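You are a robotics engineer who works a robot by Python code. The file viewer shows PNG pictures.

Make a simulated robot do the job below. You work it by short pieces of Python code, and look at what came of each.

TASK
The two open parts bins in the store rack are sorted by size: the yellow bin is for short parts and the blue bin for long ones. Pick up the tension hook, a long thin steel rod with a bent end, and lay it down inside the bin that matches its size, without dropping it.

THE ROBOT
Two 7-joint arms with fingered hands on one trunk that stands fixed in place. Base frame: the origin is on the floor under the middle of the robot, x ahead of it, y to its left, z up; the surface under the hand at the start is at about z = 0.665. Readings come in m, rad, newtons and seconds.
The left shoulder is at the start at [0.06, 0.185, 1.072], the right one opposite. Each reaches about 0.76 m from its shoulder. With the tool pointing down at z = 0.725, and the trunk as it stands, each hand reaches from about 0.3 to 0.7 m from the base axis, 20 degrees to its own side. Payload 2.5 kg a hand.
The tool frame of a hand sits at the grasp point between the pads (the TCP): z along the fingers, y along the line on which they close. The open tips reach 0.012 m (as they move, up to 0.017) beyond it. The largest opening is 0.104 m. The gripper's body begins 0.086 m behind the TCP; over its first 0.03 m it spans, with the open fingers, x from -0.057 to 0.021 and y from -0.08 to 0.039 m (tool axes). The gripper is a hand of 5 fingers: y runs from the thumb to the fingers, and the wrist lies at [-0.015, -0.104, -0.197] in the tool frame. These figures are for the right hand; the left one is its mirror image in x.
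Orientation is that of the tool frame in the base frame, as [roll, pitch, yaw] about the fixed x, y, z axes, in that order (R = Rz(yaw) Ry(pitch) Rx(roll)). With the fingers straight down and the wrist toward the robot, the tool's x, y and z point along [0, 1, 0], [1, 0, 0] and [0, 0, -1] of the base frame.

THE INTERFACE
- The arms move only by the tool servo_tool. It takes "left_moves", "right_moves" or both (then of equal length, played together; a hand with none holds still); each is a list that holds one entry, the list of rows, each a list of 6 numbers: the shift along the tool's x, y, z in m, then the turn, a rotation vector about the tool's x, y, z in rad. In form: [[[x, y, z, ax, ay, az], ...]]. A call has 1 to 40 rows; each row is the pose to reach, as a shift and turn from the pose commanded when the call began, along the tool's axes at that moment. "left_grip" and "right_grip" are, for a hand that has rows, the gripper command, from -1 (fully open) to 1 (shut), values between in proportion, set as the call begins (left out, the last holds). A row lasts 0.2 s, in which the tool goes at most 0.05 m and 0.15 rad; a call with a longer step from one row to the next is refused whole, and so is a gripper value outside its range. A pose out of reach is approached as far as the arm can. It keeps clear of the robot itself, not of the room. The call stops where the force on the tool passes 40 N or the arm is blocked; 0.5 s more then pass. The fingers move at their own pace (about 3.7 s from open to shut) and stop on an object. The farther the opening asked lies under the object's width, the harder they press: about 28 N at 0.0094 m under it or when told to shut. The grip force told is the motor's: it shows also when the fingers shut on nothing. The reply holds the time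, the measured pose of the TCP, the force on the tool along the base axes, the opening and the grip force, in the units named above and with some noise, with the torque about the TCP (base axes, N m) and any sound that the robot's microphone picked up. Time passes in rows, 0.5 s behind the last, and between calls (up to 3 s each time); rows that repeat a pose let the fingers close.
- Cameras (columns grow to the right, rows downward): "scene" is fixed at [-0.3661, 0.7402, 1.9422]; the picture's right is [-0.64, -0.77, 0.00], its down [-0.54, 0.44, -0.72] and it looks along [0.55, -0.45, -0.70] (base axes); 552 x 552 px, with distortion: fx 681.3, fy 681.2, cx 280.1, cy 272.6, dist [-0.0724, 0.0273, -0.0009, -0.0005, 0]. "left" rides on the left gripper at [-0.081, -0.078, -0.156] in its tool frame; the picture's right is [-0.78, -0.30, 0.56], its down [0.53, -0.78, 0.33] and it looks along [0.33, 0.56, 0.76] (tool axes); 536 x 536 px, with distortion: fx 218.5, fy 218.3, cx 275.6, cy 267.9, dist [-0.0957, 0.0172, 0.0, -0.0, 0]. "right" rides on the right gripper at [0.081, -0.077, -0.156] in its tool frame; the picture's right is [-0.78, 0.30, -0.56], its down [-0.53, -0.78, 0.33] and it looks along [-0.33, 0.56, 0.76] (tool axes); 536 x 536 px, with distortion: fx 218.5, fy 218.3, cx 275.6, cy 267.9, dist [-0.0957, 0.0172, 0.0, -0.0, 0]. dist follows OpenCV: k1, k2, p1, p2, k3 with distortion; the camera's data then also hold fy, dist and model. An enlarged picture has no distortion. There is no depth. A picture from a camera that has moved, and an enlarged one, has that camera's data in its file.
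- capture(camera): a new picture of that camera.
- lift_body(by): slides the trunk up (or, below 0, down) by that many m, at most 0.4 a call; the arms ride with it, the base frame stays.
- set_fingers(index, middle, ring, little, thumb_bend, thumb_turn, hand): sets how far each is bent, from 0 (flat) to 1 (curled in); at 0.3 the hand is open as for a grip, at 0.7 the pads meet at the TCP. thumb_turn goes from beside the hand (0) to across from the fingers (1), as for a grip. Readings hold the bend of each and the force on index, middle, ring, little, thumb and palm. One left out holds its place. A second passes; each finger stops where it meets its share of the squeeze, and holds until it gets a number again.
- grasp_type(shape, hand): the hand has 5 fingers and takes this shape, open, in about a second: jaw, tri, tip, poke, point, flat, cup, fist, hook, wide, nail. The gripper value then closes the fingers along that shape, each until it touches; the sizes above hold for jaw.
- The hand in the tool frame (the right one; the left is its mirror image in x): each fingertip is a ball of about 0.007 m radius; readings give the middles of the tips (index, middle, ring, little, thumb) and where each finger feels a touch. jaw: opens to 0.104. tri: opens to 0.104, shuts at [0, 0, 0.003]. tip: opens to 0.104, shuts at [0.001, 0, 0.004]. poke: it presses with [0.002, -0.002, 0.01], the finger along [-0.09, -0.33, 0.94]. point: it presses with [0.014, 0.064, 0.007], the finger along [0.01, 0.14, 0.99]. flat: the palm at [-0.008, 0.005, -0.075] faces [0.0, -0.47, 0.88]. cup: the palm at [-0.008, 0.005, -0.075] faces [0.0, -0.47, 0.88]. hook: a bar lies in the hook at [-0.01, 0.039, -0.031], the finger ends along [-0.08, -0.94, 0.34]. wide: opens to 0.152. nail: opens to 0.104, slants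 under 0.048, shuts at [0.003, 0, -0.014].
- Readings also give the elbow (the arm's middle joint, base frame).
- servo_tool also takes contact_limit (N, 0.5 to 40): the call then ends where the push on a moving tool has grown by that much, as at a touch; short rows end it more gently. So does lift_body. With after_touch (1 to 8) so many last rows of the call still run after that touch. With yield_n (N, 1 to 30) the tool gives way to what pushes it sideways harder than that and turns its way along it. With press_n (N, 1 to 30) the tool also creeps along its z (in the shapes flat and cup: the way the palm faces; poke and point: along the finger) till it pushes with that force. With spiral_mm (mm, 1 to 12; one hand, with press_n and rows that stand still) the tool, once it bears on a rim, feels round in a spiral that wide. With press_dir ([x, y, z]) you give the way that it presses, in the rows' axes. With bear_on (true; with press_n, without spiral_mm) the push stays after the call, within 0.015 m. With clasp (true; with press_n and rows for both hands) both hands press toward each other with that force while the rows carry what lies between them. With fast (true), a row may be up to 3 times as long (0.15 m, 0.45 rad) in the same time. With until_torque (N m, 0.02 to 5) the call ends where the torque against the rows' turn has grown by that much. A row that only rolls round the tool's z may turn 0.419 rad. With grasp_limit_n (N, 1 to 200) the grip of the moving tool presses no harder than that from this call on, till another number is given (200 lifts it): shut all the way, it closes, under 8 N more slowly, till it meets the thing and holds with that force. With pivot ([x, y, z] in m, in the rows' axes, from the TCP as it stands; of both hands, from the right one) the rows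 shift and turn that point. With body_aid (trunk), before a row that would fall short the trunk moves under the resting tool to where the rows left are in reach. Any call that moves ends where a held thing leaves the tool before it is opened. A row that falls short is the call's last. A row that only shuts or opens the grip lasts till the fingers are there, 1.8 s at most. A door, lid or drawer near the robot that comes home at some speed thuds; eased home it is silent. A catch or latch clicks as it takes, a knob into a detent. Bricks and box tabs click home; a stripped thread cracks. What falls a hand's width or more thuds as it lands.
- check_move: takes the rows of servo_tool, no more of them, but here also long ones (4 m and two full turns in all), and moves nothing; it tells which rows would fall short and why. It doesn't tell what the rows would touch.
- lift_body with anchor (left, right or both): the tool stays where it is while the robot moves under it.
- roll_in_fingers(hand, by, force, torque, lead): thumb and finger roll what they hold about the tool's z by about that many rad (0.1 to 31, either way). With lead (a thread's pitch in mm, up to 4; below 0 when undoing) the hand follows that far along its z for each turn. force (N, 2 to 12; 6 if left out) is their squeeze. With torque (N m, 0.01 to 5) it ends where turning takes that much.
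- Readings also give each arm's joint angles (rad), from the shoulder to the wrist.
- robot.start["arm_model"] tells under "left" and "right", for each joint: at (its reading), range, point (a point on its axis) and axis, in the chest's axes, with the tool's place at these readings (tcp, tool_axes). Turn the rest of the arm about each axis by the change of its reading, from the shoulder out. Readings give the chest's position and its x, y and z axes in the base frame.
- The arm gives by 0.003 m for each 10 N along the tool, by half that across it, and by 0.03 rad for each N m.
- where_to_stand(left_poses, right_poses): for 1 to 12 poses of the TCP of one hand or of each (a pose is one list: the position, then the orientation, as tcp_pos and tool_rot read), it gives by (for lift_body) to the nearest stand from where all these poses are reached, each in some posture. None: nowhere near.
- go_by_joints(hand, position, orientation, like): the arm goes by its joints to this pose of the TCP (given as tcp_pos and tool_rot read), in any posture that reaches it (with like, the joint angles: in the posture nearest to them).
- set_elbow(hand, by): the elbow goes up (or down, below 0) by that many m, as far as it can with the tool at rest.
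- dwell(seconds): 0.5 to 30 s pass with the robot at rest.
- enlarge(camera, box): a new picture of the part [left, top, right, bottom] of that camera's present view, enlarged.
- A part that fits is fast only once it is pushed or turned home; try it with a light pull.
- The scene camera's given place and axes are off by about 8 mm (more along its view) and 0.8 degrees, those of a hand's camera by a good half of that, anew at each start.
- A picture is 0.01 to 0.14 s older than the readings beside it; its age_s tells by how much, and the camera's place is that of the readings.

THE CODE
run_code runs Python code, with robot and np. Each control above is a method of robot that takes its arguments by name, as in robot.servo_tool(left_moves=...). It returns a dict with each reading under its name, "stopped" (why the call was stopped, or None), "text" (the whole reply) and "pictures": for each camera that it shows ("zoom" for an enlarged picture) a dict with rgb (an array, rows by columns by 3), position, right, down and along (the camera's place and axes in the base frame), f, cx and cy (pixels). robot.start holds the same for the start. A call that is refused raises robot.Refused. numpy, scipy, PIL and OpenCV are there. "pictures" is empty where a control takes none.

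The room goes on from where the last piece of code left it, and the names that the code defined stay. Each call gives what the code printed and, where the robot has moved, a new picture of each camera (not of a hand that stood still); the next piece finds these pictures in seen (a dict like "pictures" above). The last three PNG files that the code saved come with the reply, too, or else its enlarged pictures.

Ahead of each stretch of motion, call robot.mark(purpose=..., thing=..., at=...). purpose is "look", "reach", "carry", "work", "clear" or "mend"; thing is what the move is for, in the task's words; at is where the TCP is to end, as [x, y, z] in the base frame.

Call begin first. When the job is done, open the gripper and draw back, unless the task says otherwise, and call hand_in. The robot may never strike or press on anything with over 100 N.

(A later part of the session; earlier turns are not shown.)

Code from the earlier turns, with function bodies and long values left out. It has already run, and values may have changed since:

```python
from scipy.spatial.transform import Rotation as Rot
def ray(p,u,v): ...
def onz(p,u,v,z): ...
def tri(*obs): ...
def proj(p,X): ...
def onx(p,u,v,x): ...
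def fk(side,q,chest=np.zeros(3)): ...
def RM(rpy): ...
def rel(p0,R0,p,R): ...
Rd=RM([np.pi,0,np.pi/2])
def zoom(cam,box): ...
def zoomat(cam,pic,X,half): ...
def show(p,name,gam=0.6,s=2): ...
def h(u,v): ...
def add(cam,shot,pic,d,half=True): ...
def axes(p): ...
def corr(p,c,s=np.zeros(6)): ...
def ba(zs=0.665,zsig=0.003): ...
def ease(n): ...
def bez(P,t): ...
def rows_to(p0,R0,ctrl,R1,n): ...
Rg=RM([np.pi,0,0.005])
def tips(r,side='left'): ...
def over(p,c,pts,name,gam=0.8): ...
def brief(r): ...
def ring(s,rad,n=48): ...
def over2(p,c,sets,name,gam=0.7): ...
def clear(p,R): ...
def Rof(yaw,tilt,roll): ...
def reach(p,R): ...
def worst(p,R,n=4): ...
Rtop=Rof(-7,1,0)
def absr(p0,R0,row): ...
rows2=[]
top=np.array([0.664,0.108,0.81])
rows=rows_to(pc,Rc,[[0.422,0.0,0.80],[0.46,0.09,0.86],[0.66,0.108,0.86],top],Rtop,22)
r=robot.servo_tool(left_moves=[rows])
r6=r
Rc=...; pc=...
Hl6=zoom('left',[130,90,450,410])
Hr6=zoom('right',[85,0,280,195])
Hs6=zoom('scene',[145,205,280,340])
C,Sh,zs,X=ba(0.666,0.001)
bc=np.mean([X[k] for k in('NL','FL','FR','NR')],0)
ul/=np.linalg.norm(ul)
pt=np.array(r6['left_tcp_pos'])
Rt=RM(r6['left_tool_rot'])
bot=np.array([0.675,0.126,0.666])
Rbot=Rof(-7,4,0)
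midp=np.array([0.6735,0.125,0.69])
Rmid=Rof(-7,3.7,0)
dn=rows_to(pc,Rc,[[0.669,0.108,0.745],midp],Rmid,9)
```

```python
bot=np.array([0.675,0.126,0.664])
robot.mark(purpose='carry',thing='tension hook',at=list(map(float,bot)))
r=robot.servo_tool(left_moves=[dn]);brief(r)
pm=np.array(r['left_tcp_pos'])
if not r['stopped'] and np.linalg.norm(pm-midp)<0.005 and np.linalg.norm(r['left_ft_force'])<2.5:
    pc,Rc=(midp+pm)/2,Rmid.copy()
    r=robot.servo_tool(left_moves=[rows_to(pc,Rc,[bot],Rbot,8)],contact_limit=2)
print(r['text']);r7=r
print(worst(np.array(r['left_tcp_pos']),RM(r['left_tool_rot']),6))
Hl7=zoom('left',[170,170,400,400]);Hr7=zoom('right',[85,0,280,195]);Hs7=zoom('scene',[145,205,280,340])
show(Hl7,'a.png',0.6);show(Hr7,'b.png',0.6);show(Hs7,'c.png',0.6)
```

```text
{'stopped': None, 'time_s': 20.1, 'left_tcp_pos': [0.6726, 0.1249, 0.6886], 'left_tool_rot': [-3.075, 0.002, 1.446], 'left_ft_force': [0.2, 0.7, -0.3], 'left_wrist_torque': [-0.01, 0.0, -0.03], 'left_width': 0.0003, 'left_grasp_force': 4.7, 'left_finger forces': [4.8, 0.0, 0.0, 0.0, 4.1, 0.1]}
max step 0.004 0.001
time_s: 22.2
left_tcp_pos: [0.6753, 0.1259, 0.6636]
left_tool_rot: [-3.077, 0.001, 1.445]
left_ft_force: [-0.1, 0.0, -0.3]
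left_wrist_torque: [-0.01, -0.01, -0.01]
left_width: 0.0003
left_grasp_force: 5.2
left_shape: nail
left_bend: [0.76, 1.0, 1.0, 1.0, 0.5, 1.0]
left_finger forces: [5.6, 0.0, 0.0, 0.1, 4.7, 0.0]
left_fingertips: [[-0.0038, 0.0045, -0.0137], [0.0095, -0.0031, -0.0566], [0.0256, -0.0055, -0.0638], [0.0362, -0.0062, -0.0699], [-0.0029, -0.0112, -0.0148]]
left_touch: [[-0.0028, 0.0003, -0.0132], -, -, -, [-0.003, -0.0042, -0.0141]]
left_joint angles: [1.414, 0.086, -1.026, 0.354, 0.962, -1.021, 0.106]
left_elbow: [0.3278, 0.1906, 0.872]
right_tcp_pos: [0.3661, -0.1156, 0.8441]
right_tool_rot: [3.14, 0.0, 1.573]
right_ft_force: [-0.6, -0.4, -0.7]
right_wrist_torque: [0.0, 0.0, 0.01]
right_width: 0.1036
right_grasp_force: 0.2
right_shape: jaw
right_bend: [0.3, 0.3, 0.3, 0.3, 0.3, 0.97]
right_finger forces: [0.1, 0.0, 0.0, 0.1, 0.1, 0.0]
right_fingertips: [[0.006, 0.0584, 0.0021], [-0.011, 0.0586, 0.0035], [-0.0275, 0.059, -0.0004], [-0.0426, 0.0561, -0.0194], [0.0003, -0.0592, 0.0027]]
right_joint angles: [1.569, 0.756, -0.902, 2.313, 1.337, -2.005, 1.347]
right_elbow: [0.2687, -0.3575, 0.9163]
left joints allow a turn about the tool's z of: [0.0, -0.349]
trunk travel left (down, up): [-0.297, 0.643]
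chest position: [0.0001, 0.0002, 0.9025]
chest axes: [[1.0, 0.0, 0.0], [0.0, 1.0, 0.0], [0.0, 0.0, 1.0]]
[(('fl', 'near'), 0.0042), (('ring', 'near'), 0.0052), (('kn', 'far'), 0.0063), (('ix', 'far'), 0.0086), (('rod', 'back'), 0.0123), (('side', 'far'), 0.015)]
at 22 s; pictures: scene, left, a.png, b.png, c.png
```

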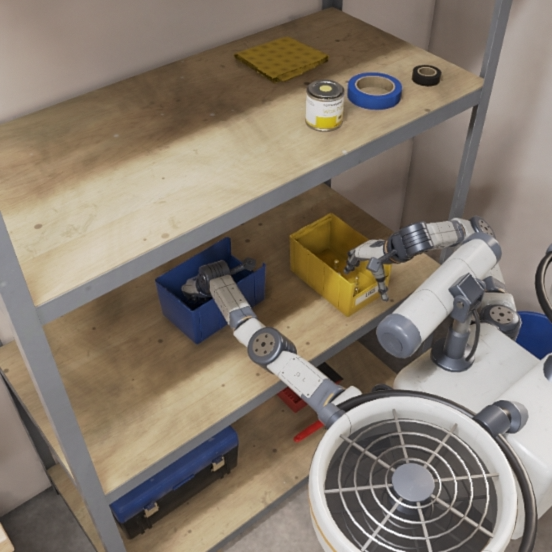

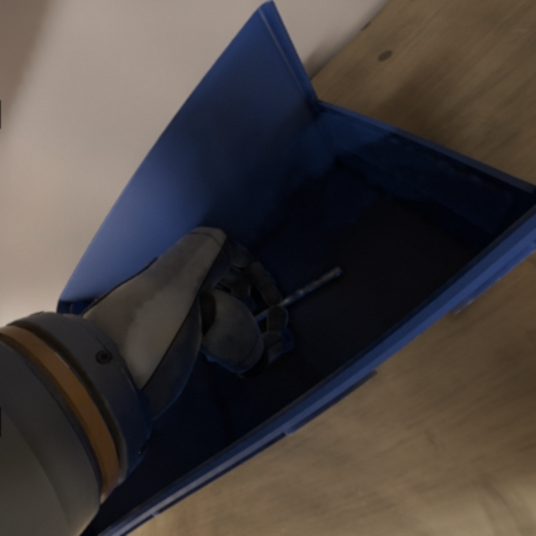

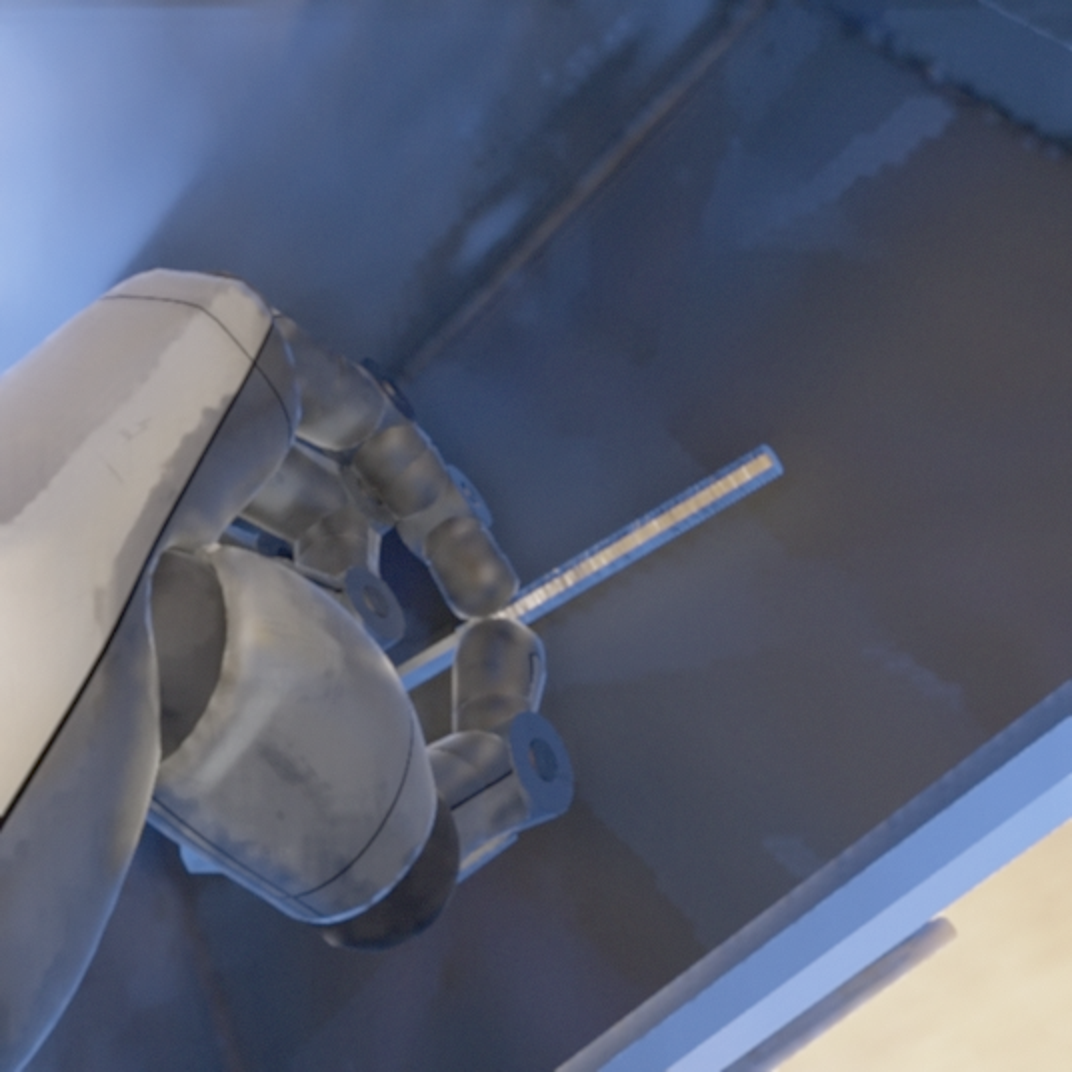

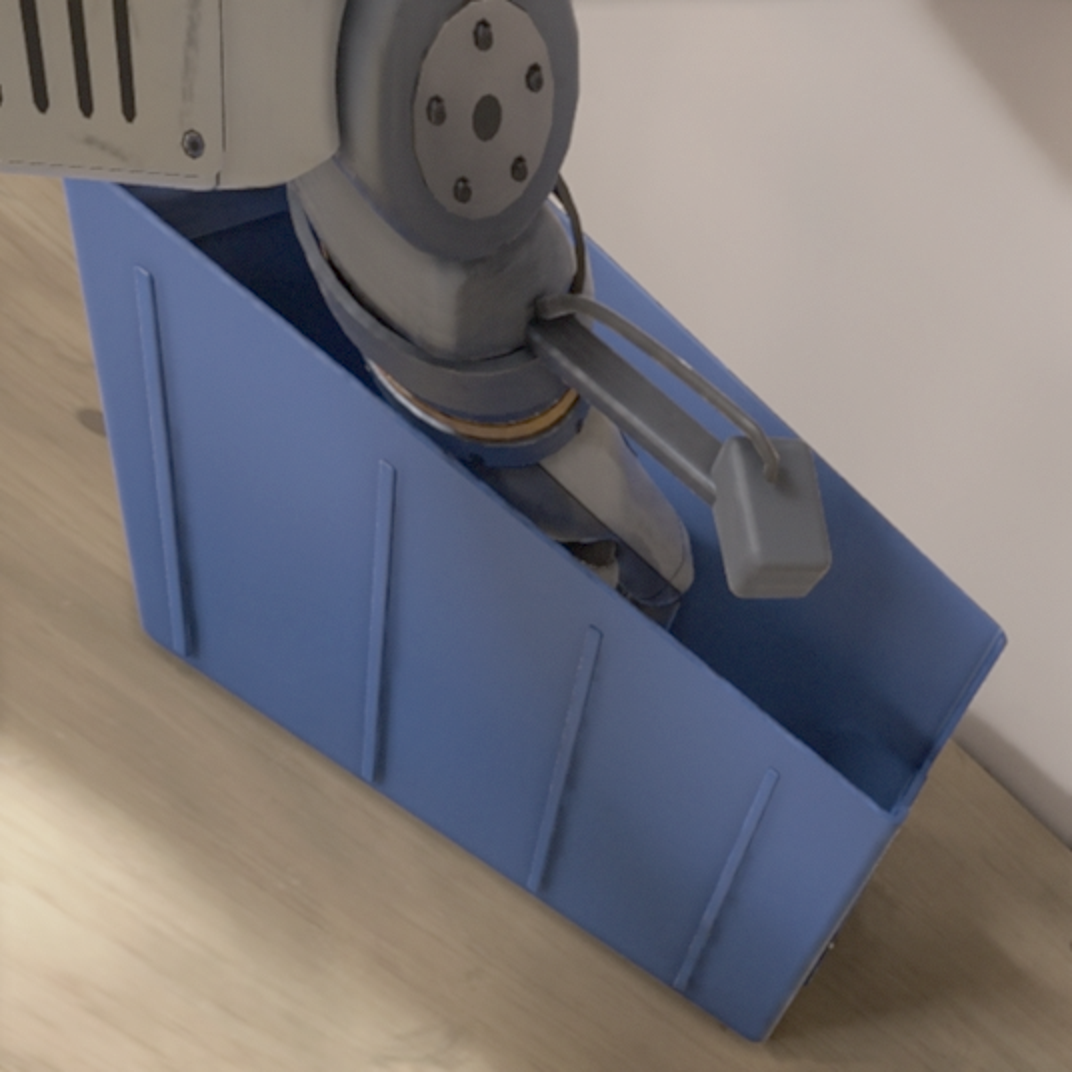

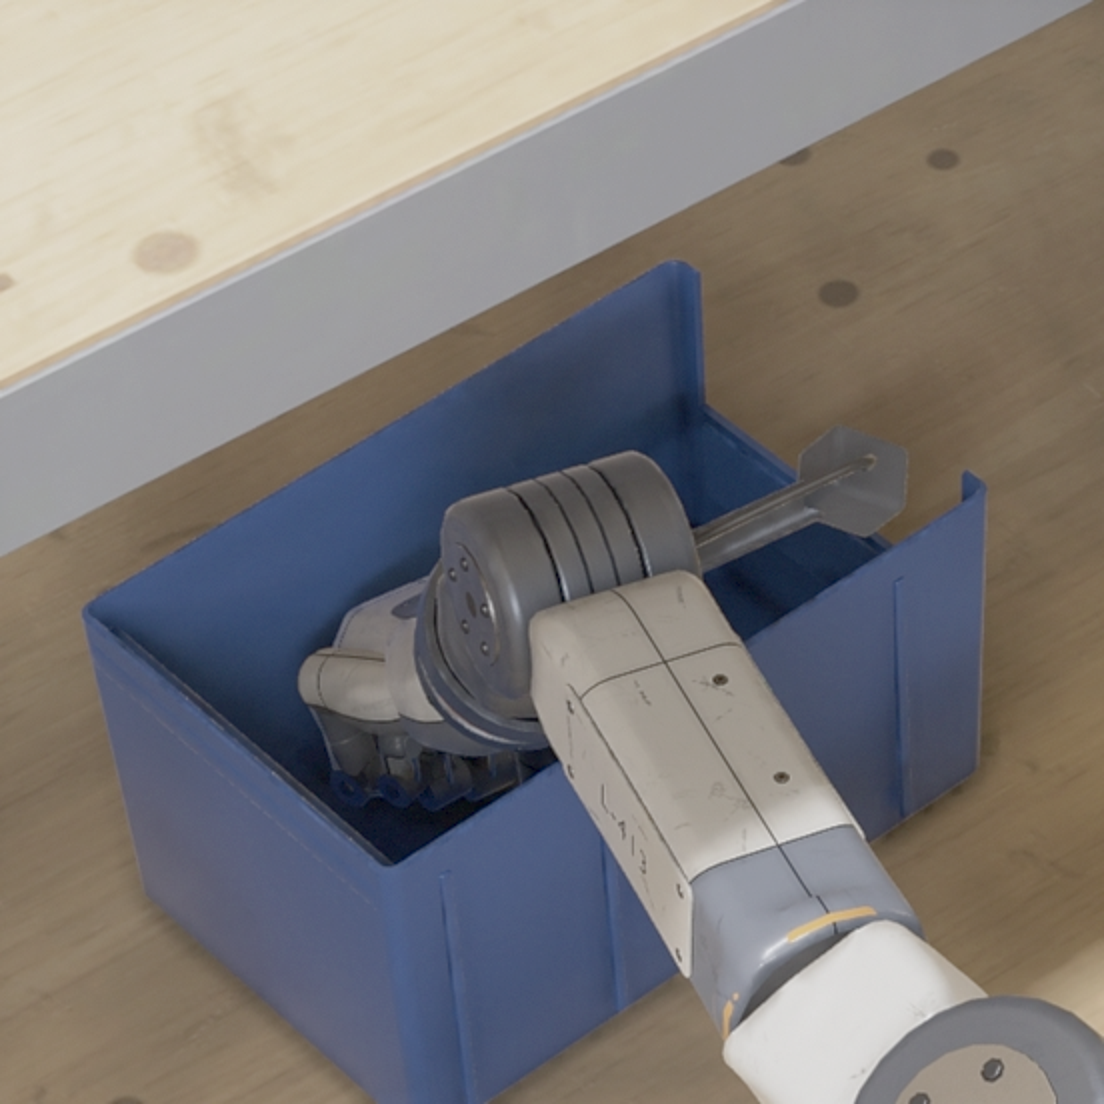

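```python
pc,Rc=bot.copy(),Rbot.copy()
r=robot.servo_tool(left_moves=[[rel(pc,Rc,pc+[0,0,-0.001*i],Rc) for i in (1,2)]],contact_limit=1.5);brief(r);print(r.get('left_touch'))
robot.mark(purpose='clear',thing='tension hook',at=list(map(float,r['left_tcp_pos'])))
r=robot.servo_tool(left_moves=[[[0]*6]],left_grip=0.68);brief(r);r8=r
print(r['text'])
Hl8=zoom('left',[170,170,400,400]);show(Hl8,'a.png',0.6)
```

```text
{'stopped': "stopped in row 2 (left hand): the force on the tool changed by as much as was asked; the commanded pose now lies on the row's line, as far along as the tool got", 'time_s': 23.4, 'left_tcp_pos': [0.6756, 0.1259, 0.6633], 'left_tool_rot': [-3.077, 0.001, 1.445], 'left_ft_force': [0.2, -0.9, 0.4], 'left_wrist_torque': [0.02, 0.02, 0.04], 'left_width': 0.0005, 'left_grasp_force': 5.3, 'left_finger forces': [6.4, 0.0, 0.1, 0.0, 5.0, 0.1]}
[[-0.0027, 0.0007, -0.0111], None, None, None, [-0.0034, -0.0047, -0.0134]]
{'stopped': None, 'time_s': 24.6, 'left_tcp_pos': [0.6756, 0.1258, 0.6635], 'left_tool_rot': [-3.077, 0.001, 1.445], 'left_ft_force': [-0.6, 0.9, 0.5], 'left_wrist_torque': [0.01, -0.05, -0.01], 'left_width': 0.0229, 'left_grasp_force': 0.1, 'left_finger forces': [0.7, 0.0, 0.0, 0.1, 0.1, 0.0]}
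time_s: 24.6
left_tcp_pos: [0.6756, 0.1258, 0.6635]
left_tool_rot: [-3.077, 0.001, 1.445]
left_ft_force: [-0.6, 0.9, 0.5]
left_mean force: [-0.16, 0.17, 0.46]
left_wrist_torque: [0.01, -0.05, -0.01]
left_width: 0.0229
left_grasp_force: 0.1
left_shape: nail
left_bend: [0.71, 0.93, 0.96, 0.98, 0.5, 1.0]
left_finger forces: [0.7, 0.0, 0.0, 0.1, 0.1, 0.0]
left_fingertips: [[-0.0024, 0.0197, -0.0142], [0.0086, -0.0034, -0.048], [0.0245, -0.0068, -0.0577], [0.0356, -0.0088, -0.0645], [-0.0027, -0.0172, -0.0153]]
left_touch: [[-0.0049, 0.0236, -0.0069], -, -, -, -]
left_joint angles: [1.415, 0.082, -1.025, 0.346, 0.963, -1.018, 0.103]
left_elbow: [0.3294, 0.191, 0.8713]
right_tcp_pos: [0.366, -0.1156, 0.8441]
right_tool_rot: [3.14, 0.0, 1.573]
right_ft_force: [0.2, -0.2, 0.5]
right_mean force: [0.0, -0.02, -0.17]
right_wrist_torque: [0.0, 0.02, 0.01]
right_width: 0.1036
right_grasp_force: 0.1
right_shape: jaw
right_bend: [0.3, 0.3, 0.3, 0.3, 0.3, 0.97]
right_finger forces: [0.0, 0.0, 0.0, 0.0, 0.0, 0.0]
right_fingertips: [[0.006, 0.0584, 0.0021], [-0.011, 0.0586, 0.0035], [-0.0275, 0.059, -0.0004], [-0.0426, 0.0561, -0.0194], [0.0003, -0.0592, 0.0027]]
right_joint angles: [1.569, 0.756, -0.902, 2.313, 1.337, -2.005, 1.347]
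right_elbow: [0.2687, -0.3575, 0.9163]
left joints allow a turn about the tool's z of: [0.0, -0.349]
trunk travel left (down, up): [-0.298, 0.642]
chest position: [0.0, 0.0002, 0.9025]
chest axes: [[1.0, 0.0, 0.0001], [0.0, 1.0, 0.0], [-0.0001, 0.0, 1.0]]
at 25 s; pictures: scene, left, a.png
```

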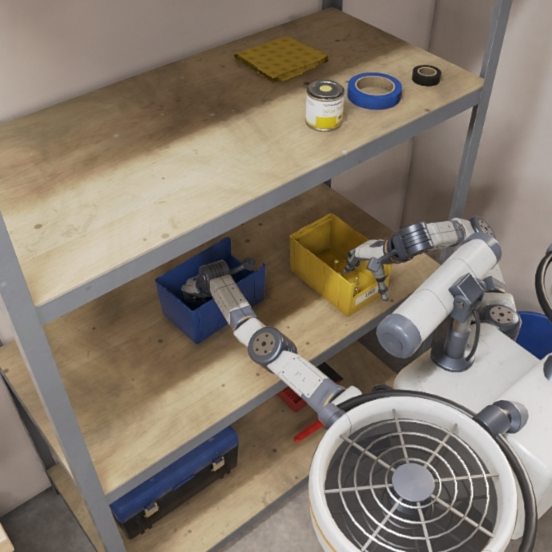

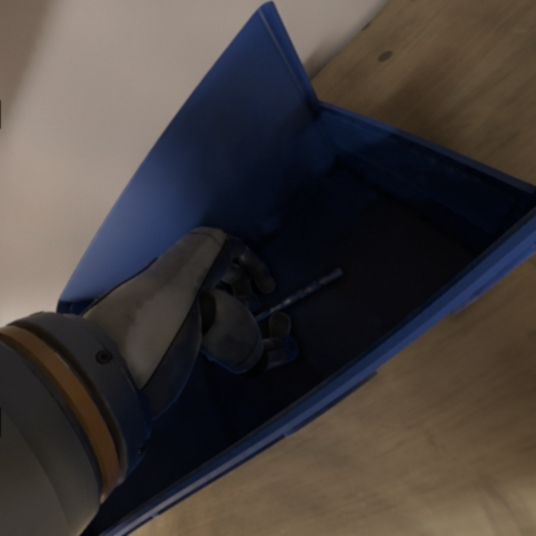

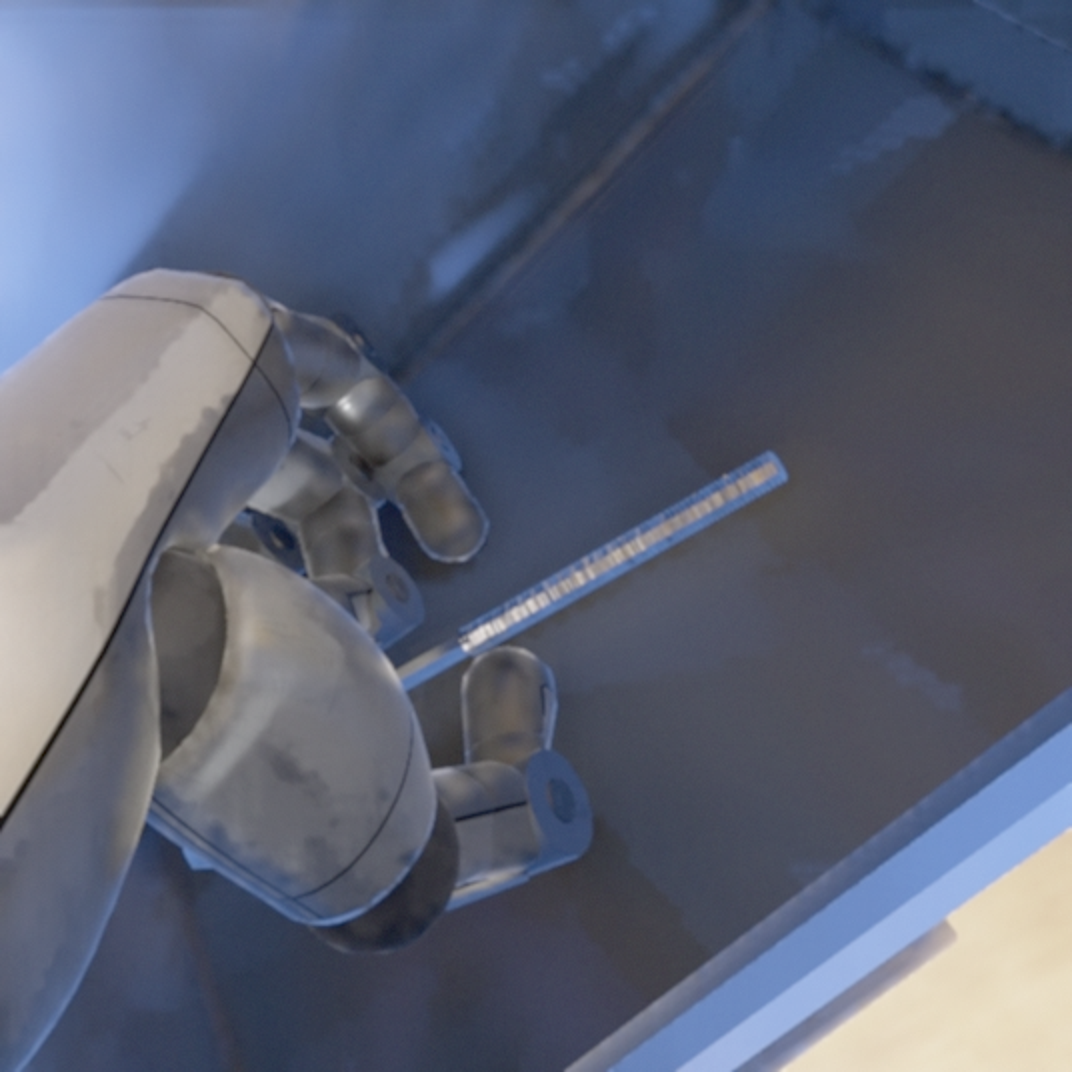

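```python
pc=np.array([0.6753,0.1259,0.6635]);Rc=Rbot.copy()
up=np.array([0.660,0.122,0.825]);Rup=Rof(-7,1,0);back=np.array([0.46,0.20,0.89])
rows=rows_to(pc,Rc,[[0.671,0.125,0.73],up],Rup,10)
cl=[min(v for k,v in clear(*absr(pc,Rc,w)).items() if k[0]!='rod') for w in rows];print(np.round(cl,4),[round(reach(*absr(pc,Rc,w)),3) for w in rows])
assert min(cl)>0.004
robot.mark(purpose='clear',thing='tension hook',at=list(map(float,back)))
r=robot.servo_tool(left_moves=[rows]);brief(r)
Pl9=r['pictures'].get('left') or robot.capture(camera='left')['pictures']['left']
Hl9=zoom('left',[215,190,455,430])
if not r['stopped']:
    pc,Rc=up.copy(),Rup.copy()
    r=robot.servo_tool(left_moves=[rows_to(pc,Rc,[[0.635,0.125,0.885],back],Rd,13)],left_grip=-1);brief(r)
Hs10=zoom('scene',[150,228,272,350]);Hr10=zoom('right',[85,5,275,195])
show(Hl9,'a.png',0.6);show(Hs10,'b.png',0.6);show(Hr10,'c.png',0.6)
```

```text
max step 0.022 0.007
[0.0068 0.008  0.0097 0.0123 0.0155 0.0147 0.0127 0.024  0.038  0.0475] [np.float64(0.528), np.float64(0.526), np.float64(0.523), np.float64(0.521), np.float64(0.519), np.float64(0.517), np.float64(0.516), np.float64(0.516), np.float64(0.517), np.float64(0.517)]
{'stopped': None, 'time_s': 27.2, 'left_tcp_pos': [0.6577, 0.121, 0.8239], 'left_tool_rot': [-3.117, 0.001, 1.446], 'left_ft_force': [0.3, 0.3, -0.2], 'left_wrist_torque': [0.0, 0.02, -0.02], 'left_width': 0.0185, 'left_grasp_force': 0.0, 'left_finger forces': [0.0, 0.1, 0.0, 0.1, 0.0, 0.0]}
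max step 0.027 0.013
{'stopped': None, 'time_s': 30.3, 'left_tcp_pos': [0.4595, 0.2005, 0.889], 'left_tool_rot': [3.141, 0.002, 1.575], 'left_ft_force': [-0.2, -0.6, -0.5], 'left_wrist_torque': [0.0, 0.0, 0.05], 'left_width': 0.0936, 'left_grasp_force': 0.0, 'left_finger forces': [0.1, 0.1, 0.0, 0.1, 0.0, 0.1]}
at 31 s; pictures: scene, left, a.png, b.png, c.png
```

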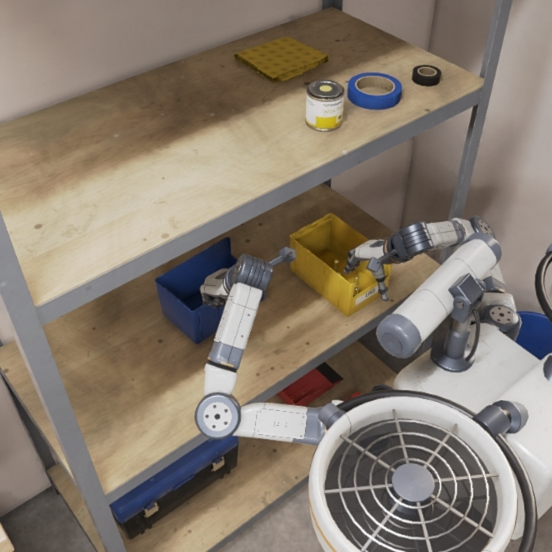

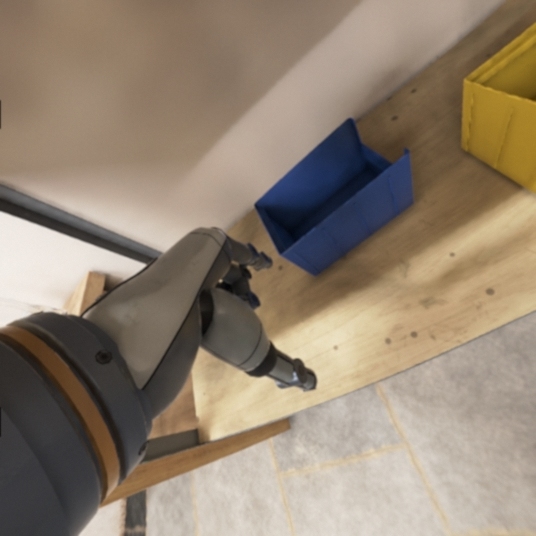

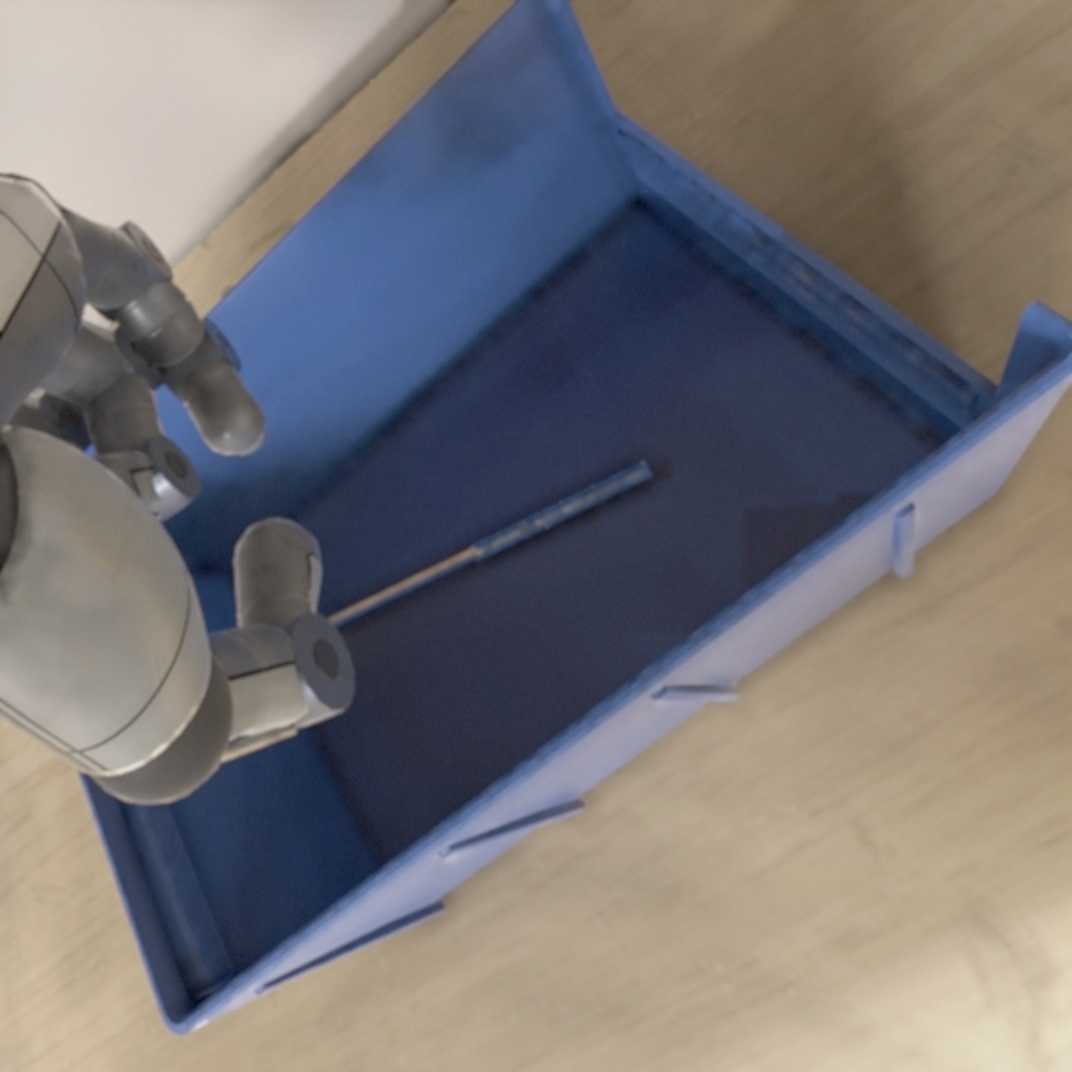

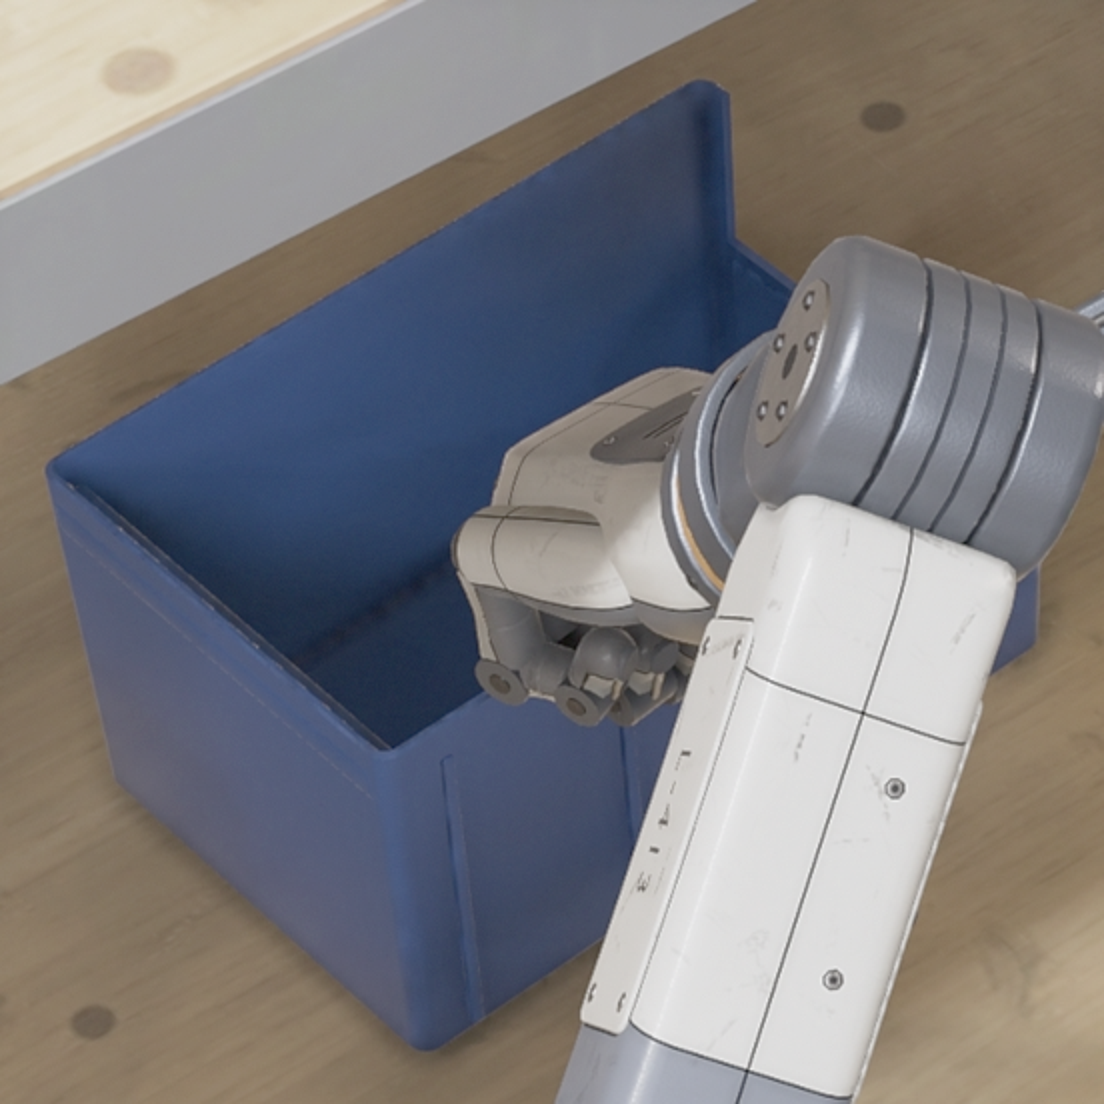

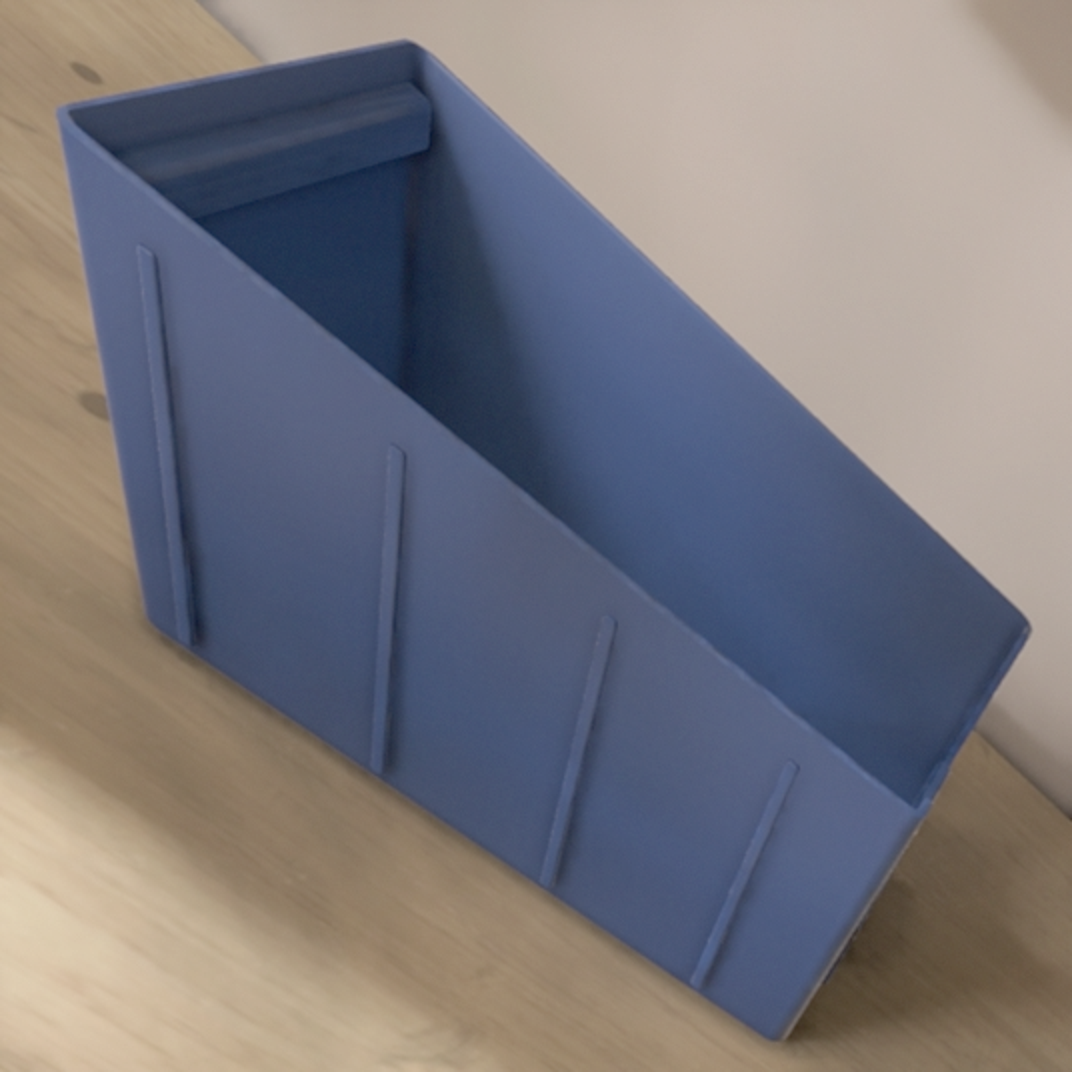

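Request:
hand_in()

```text
Handed in.
```

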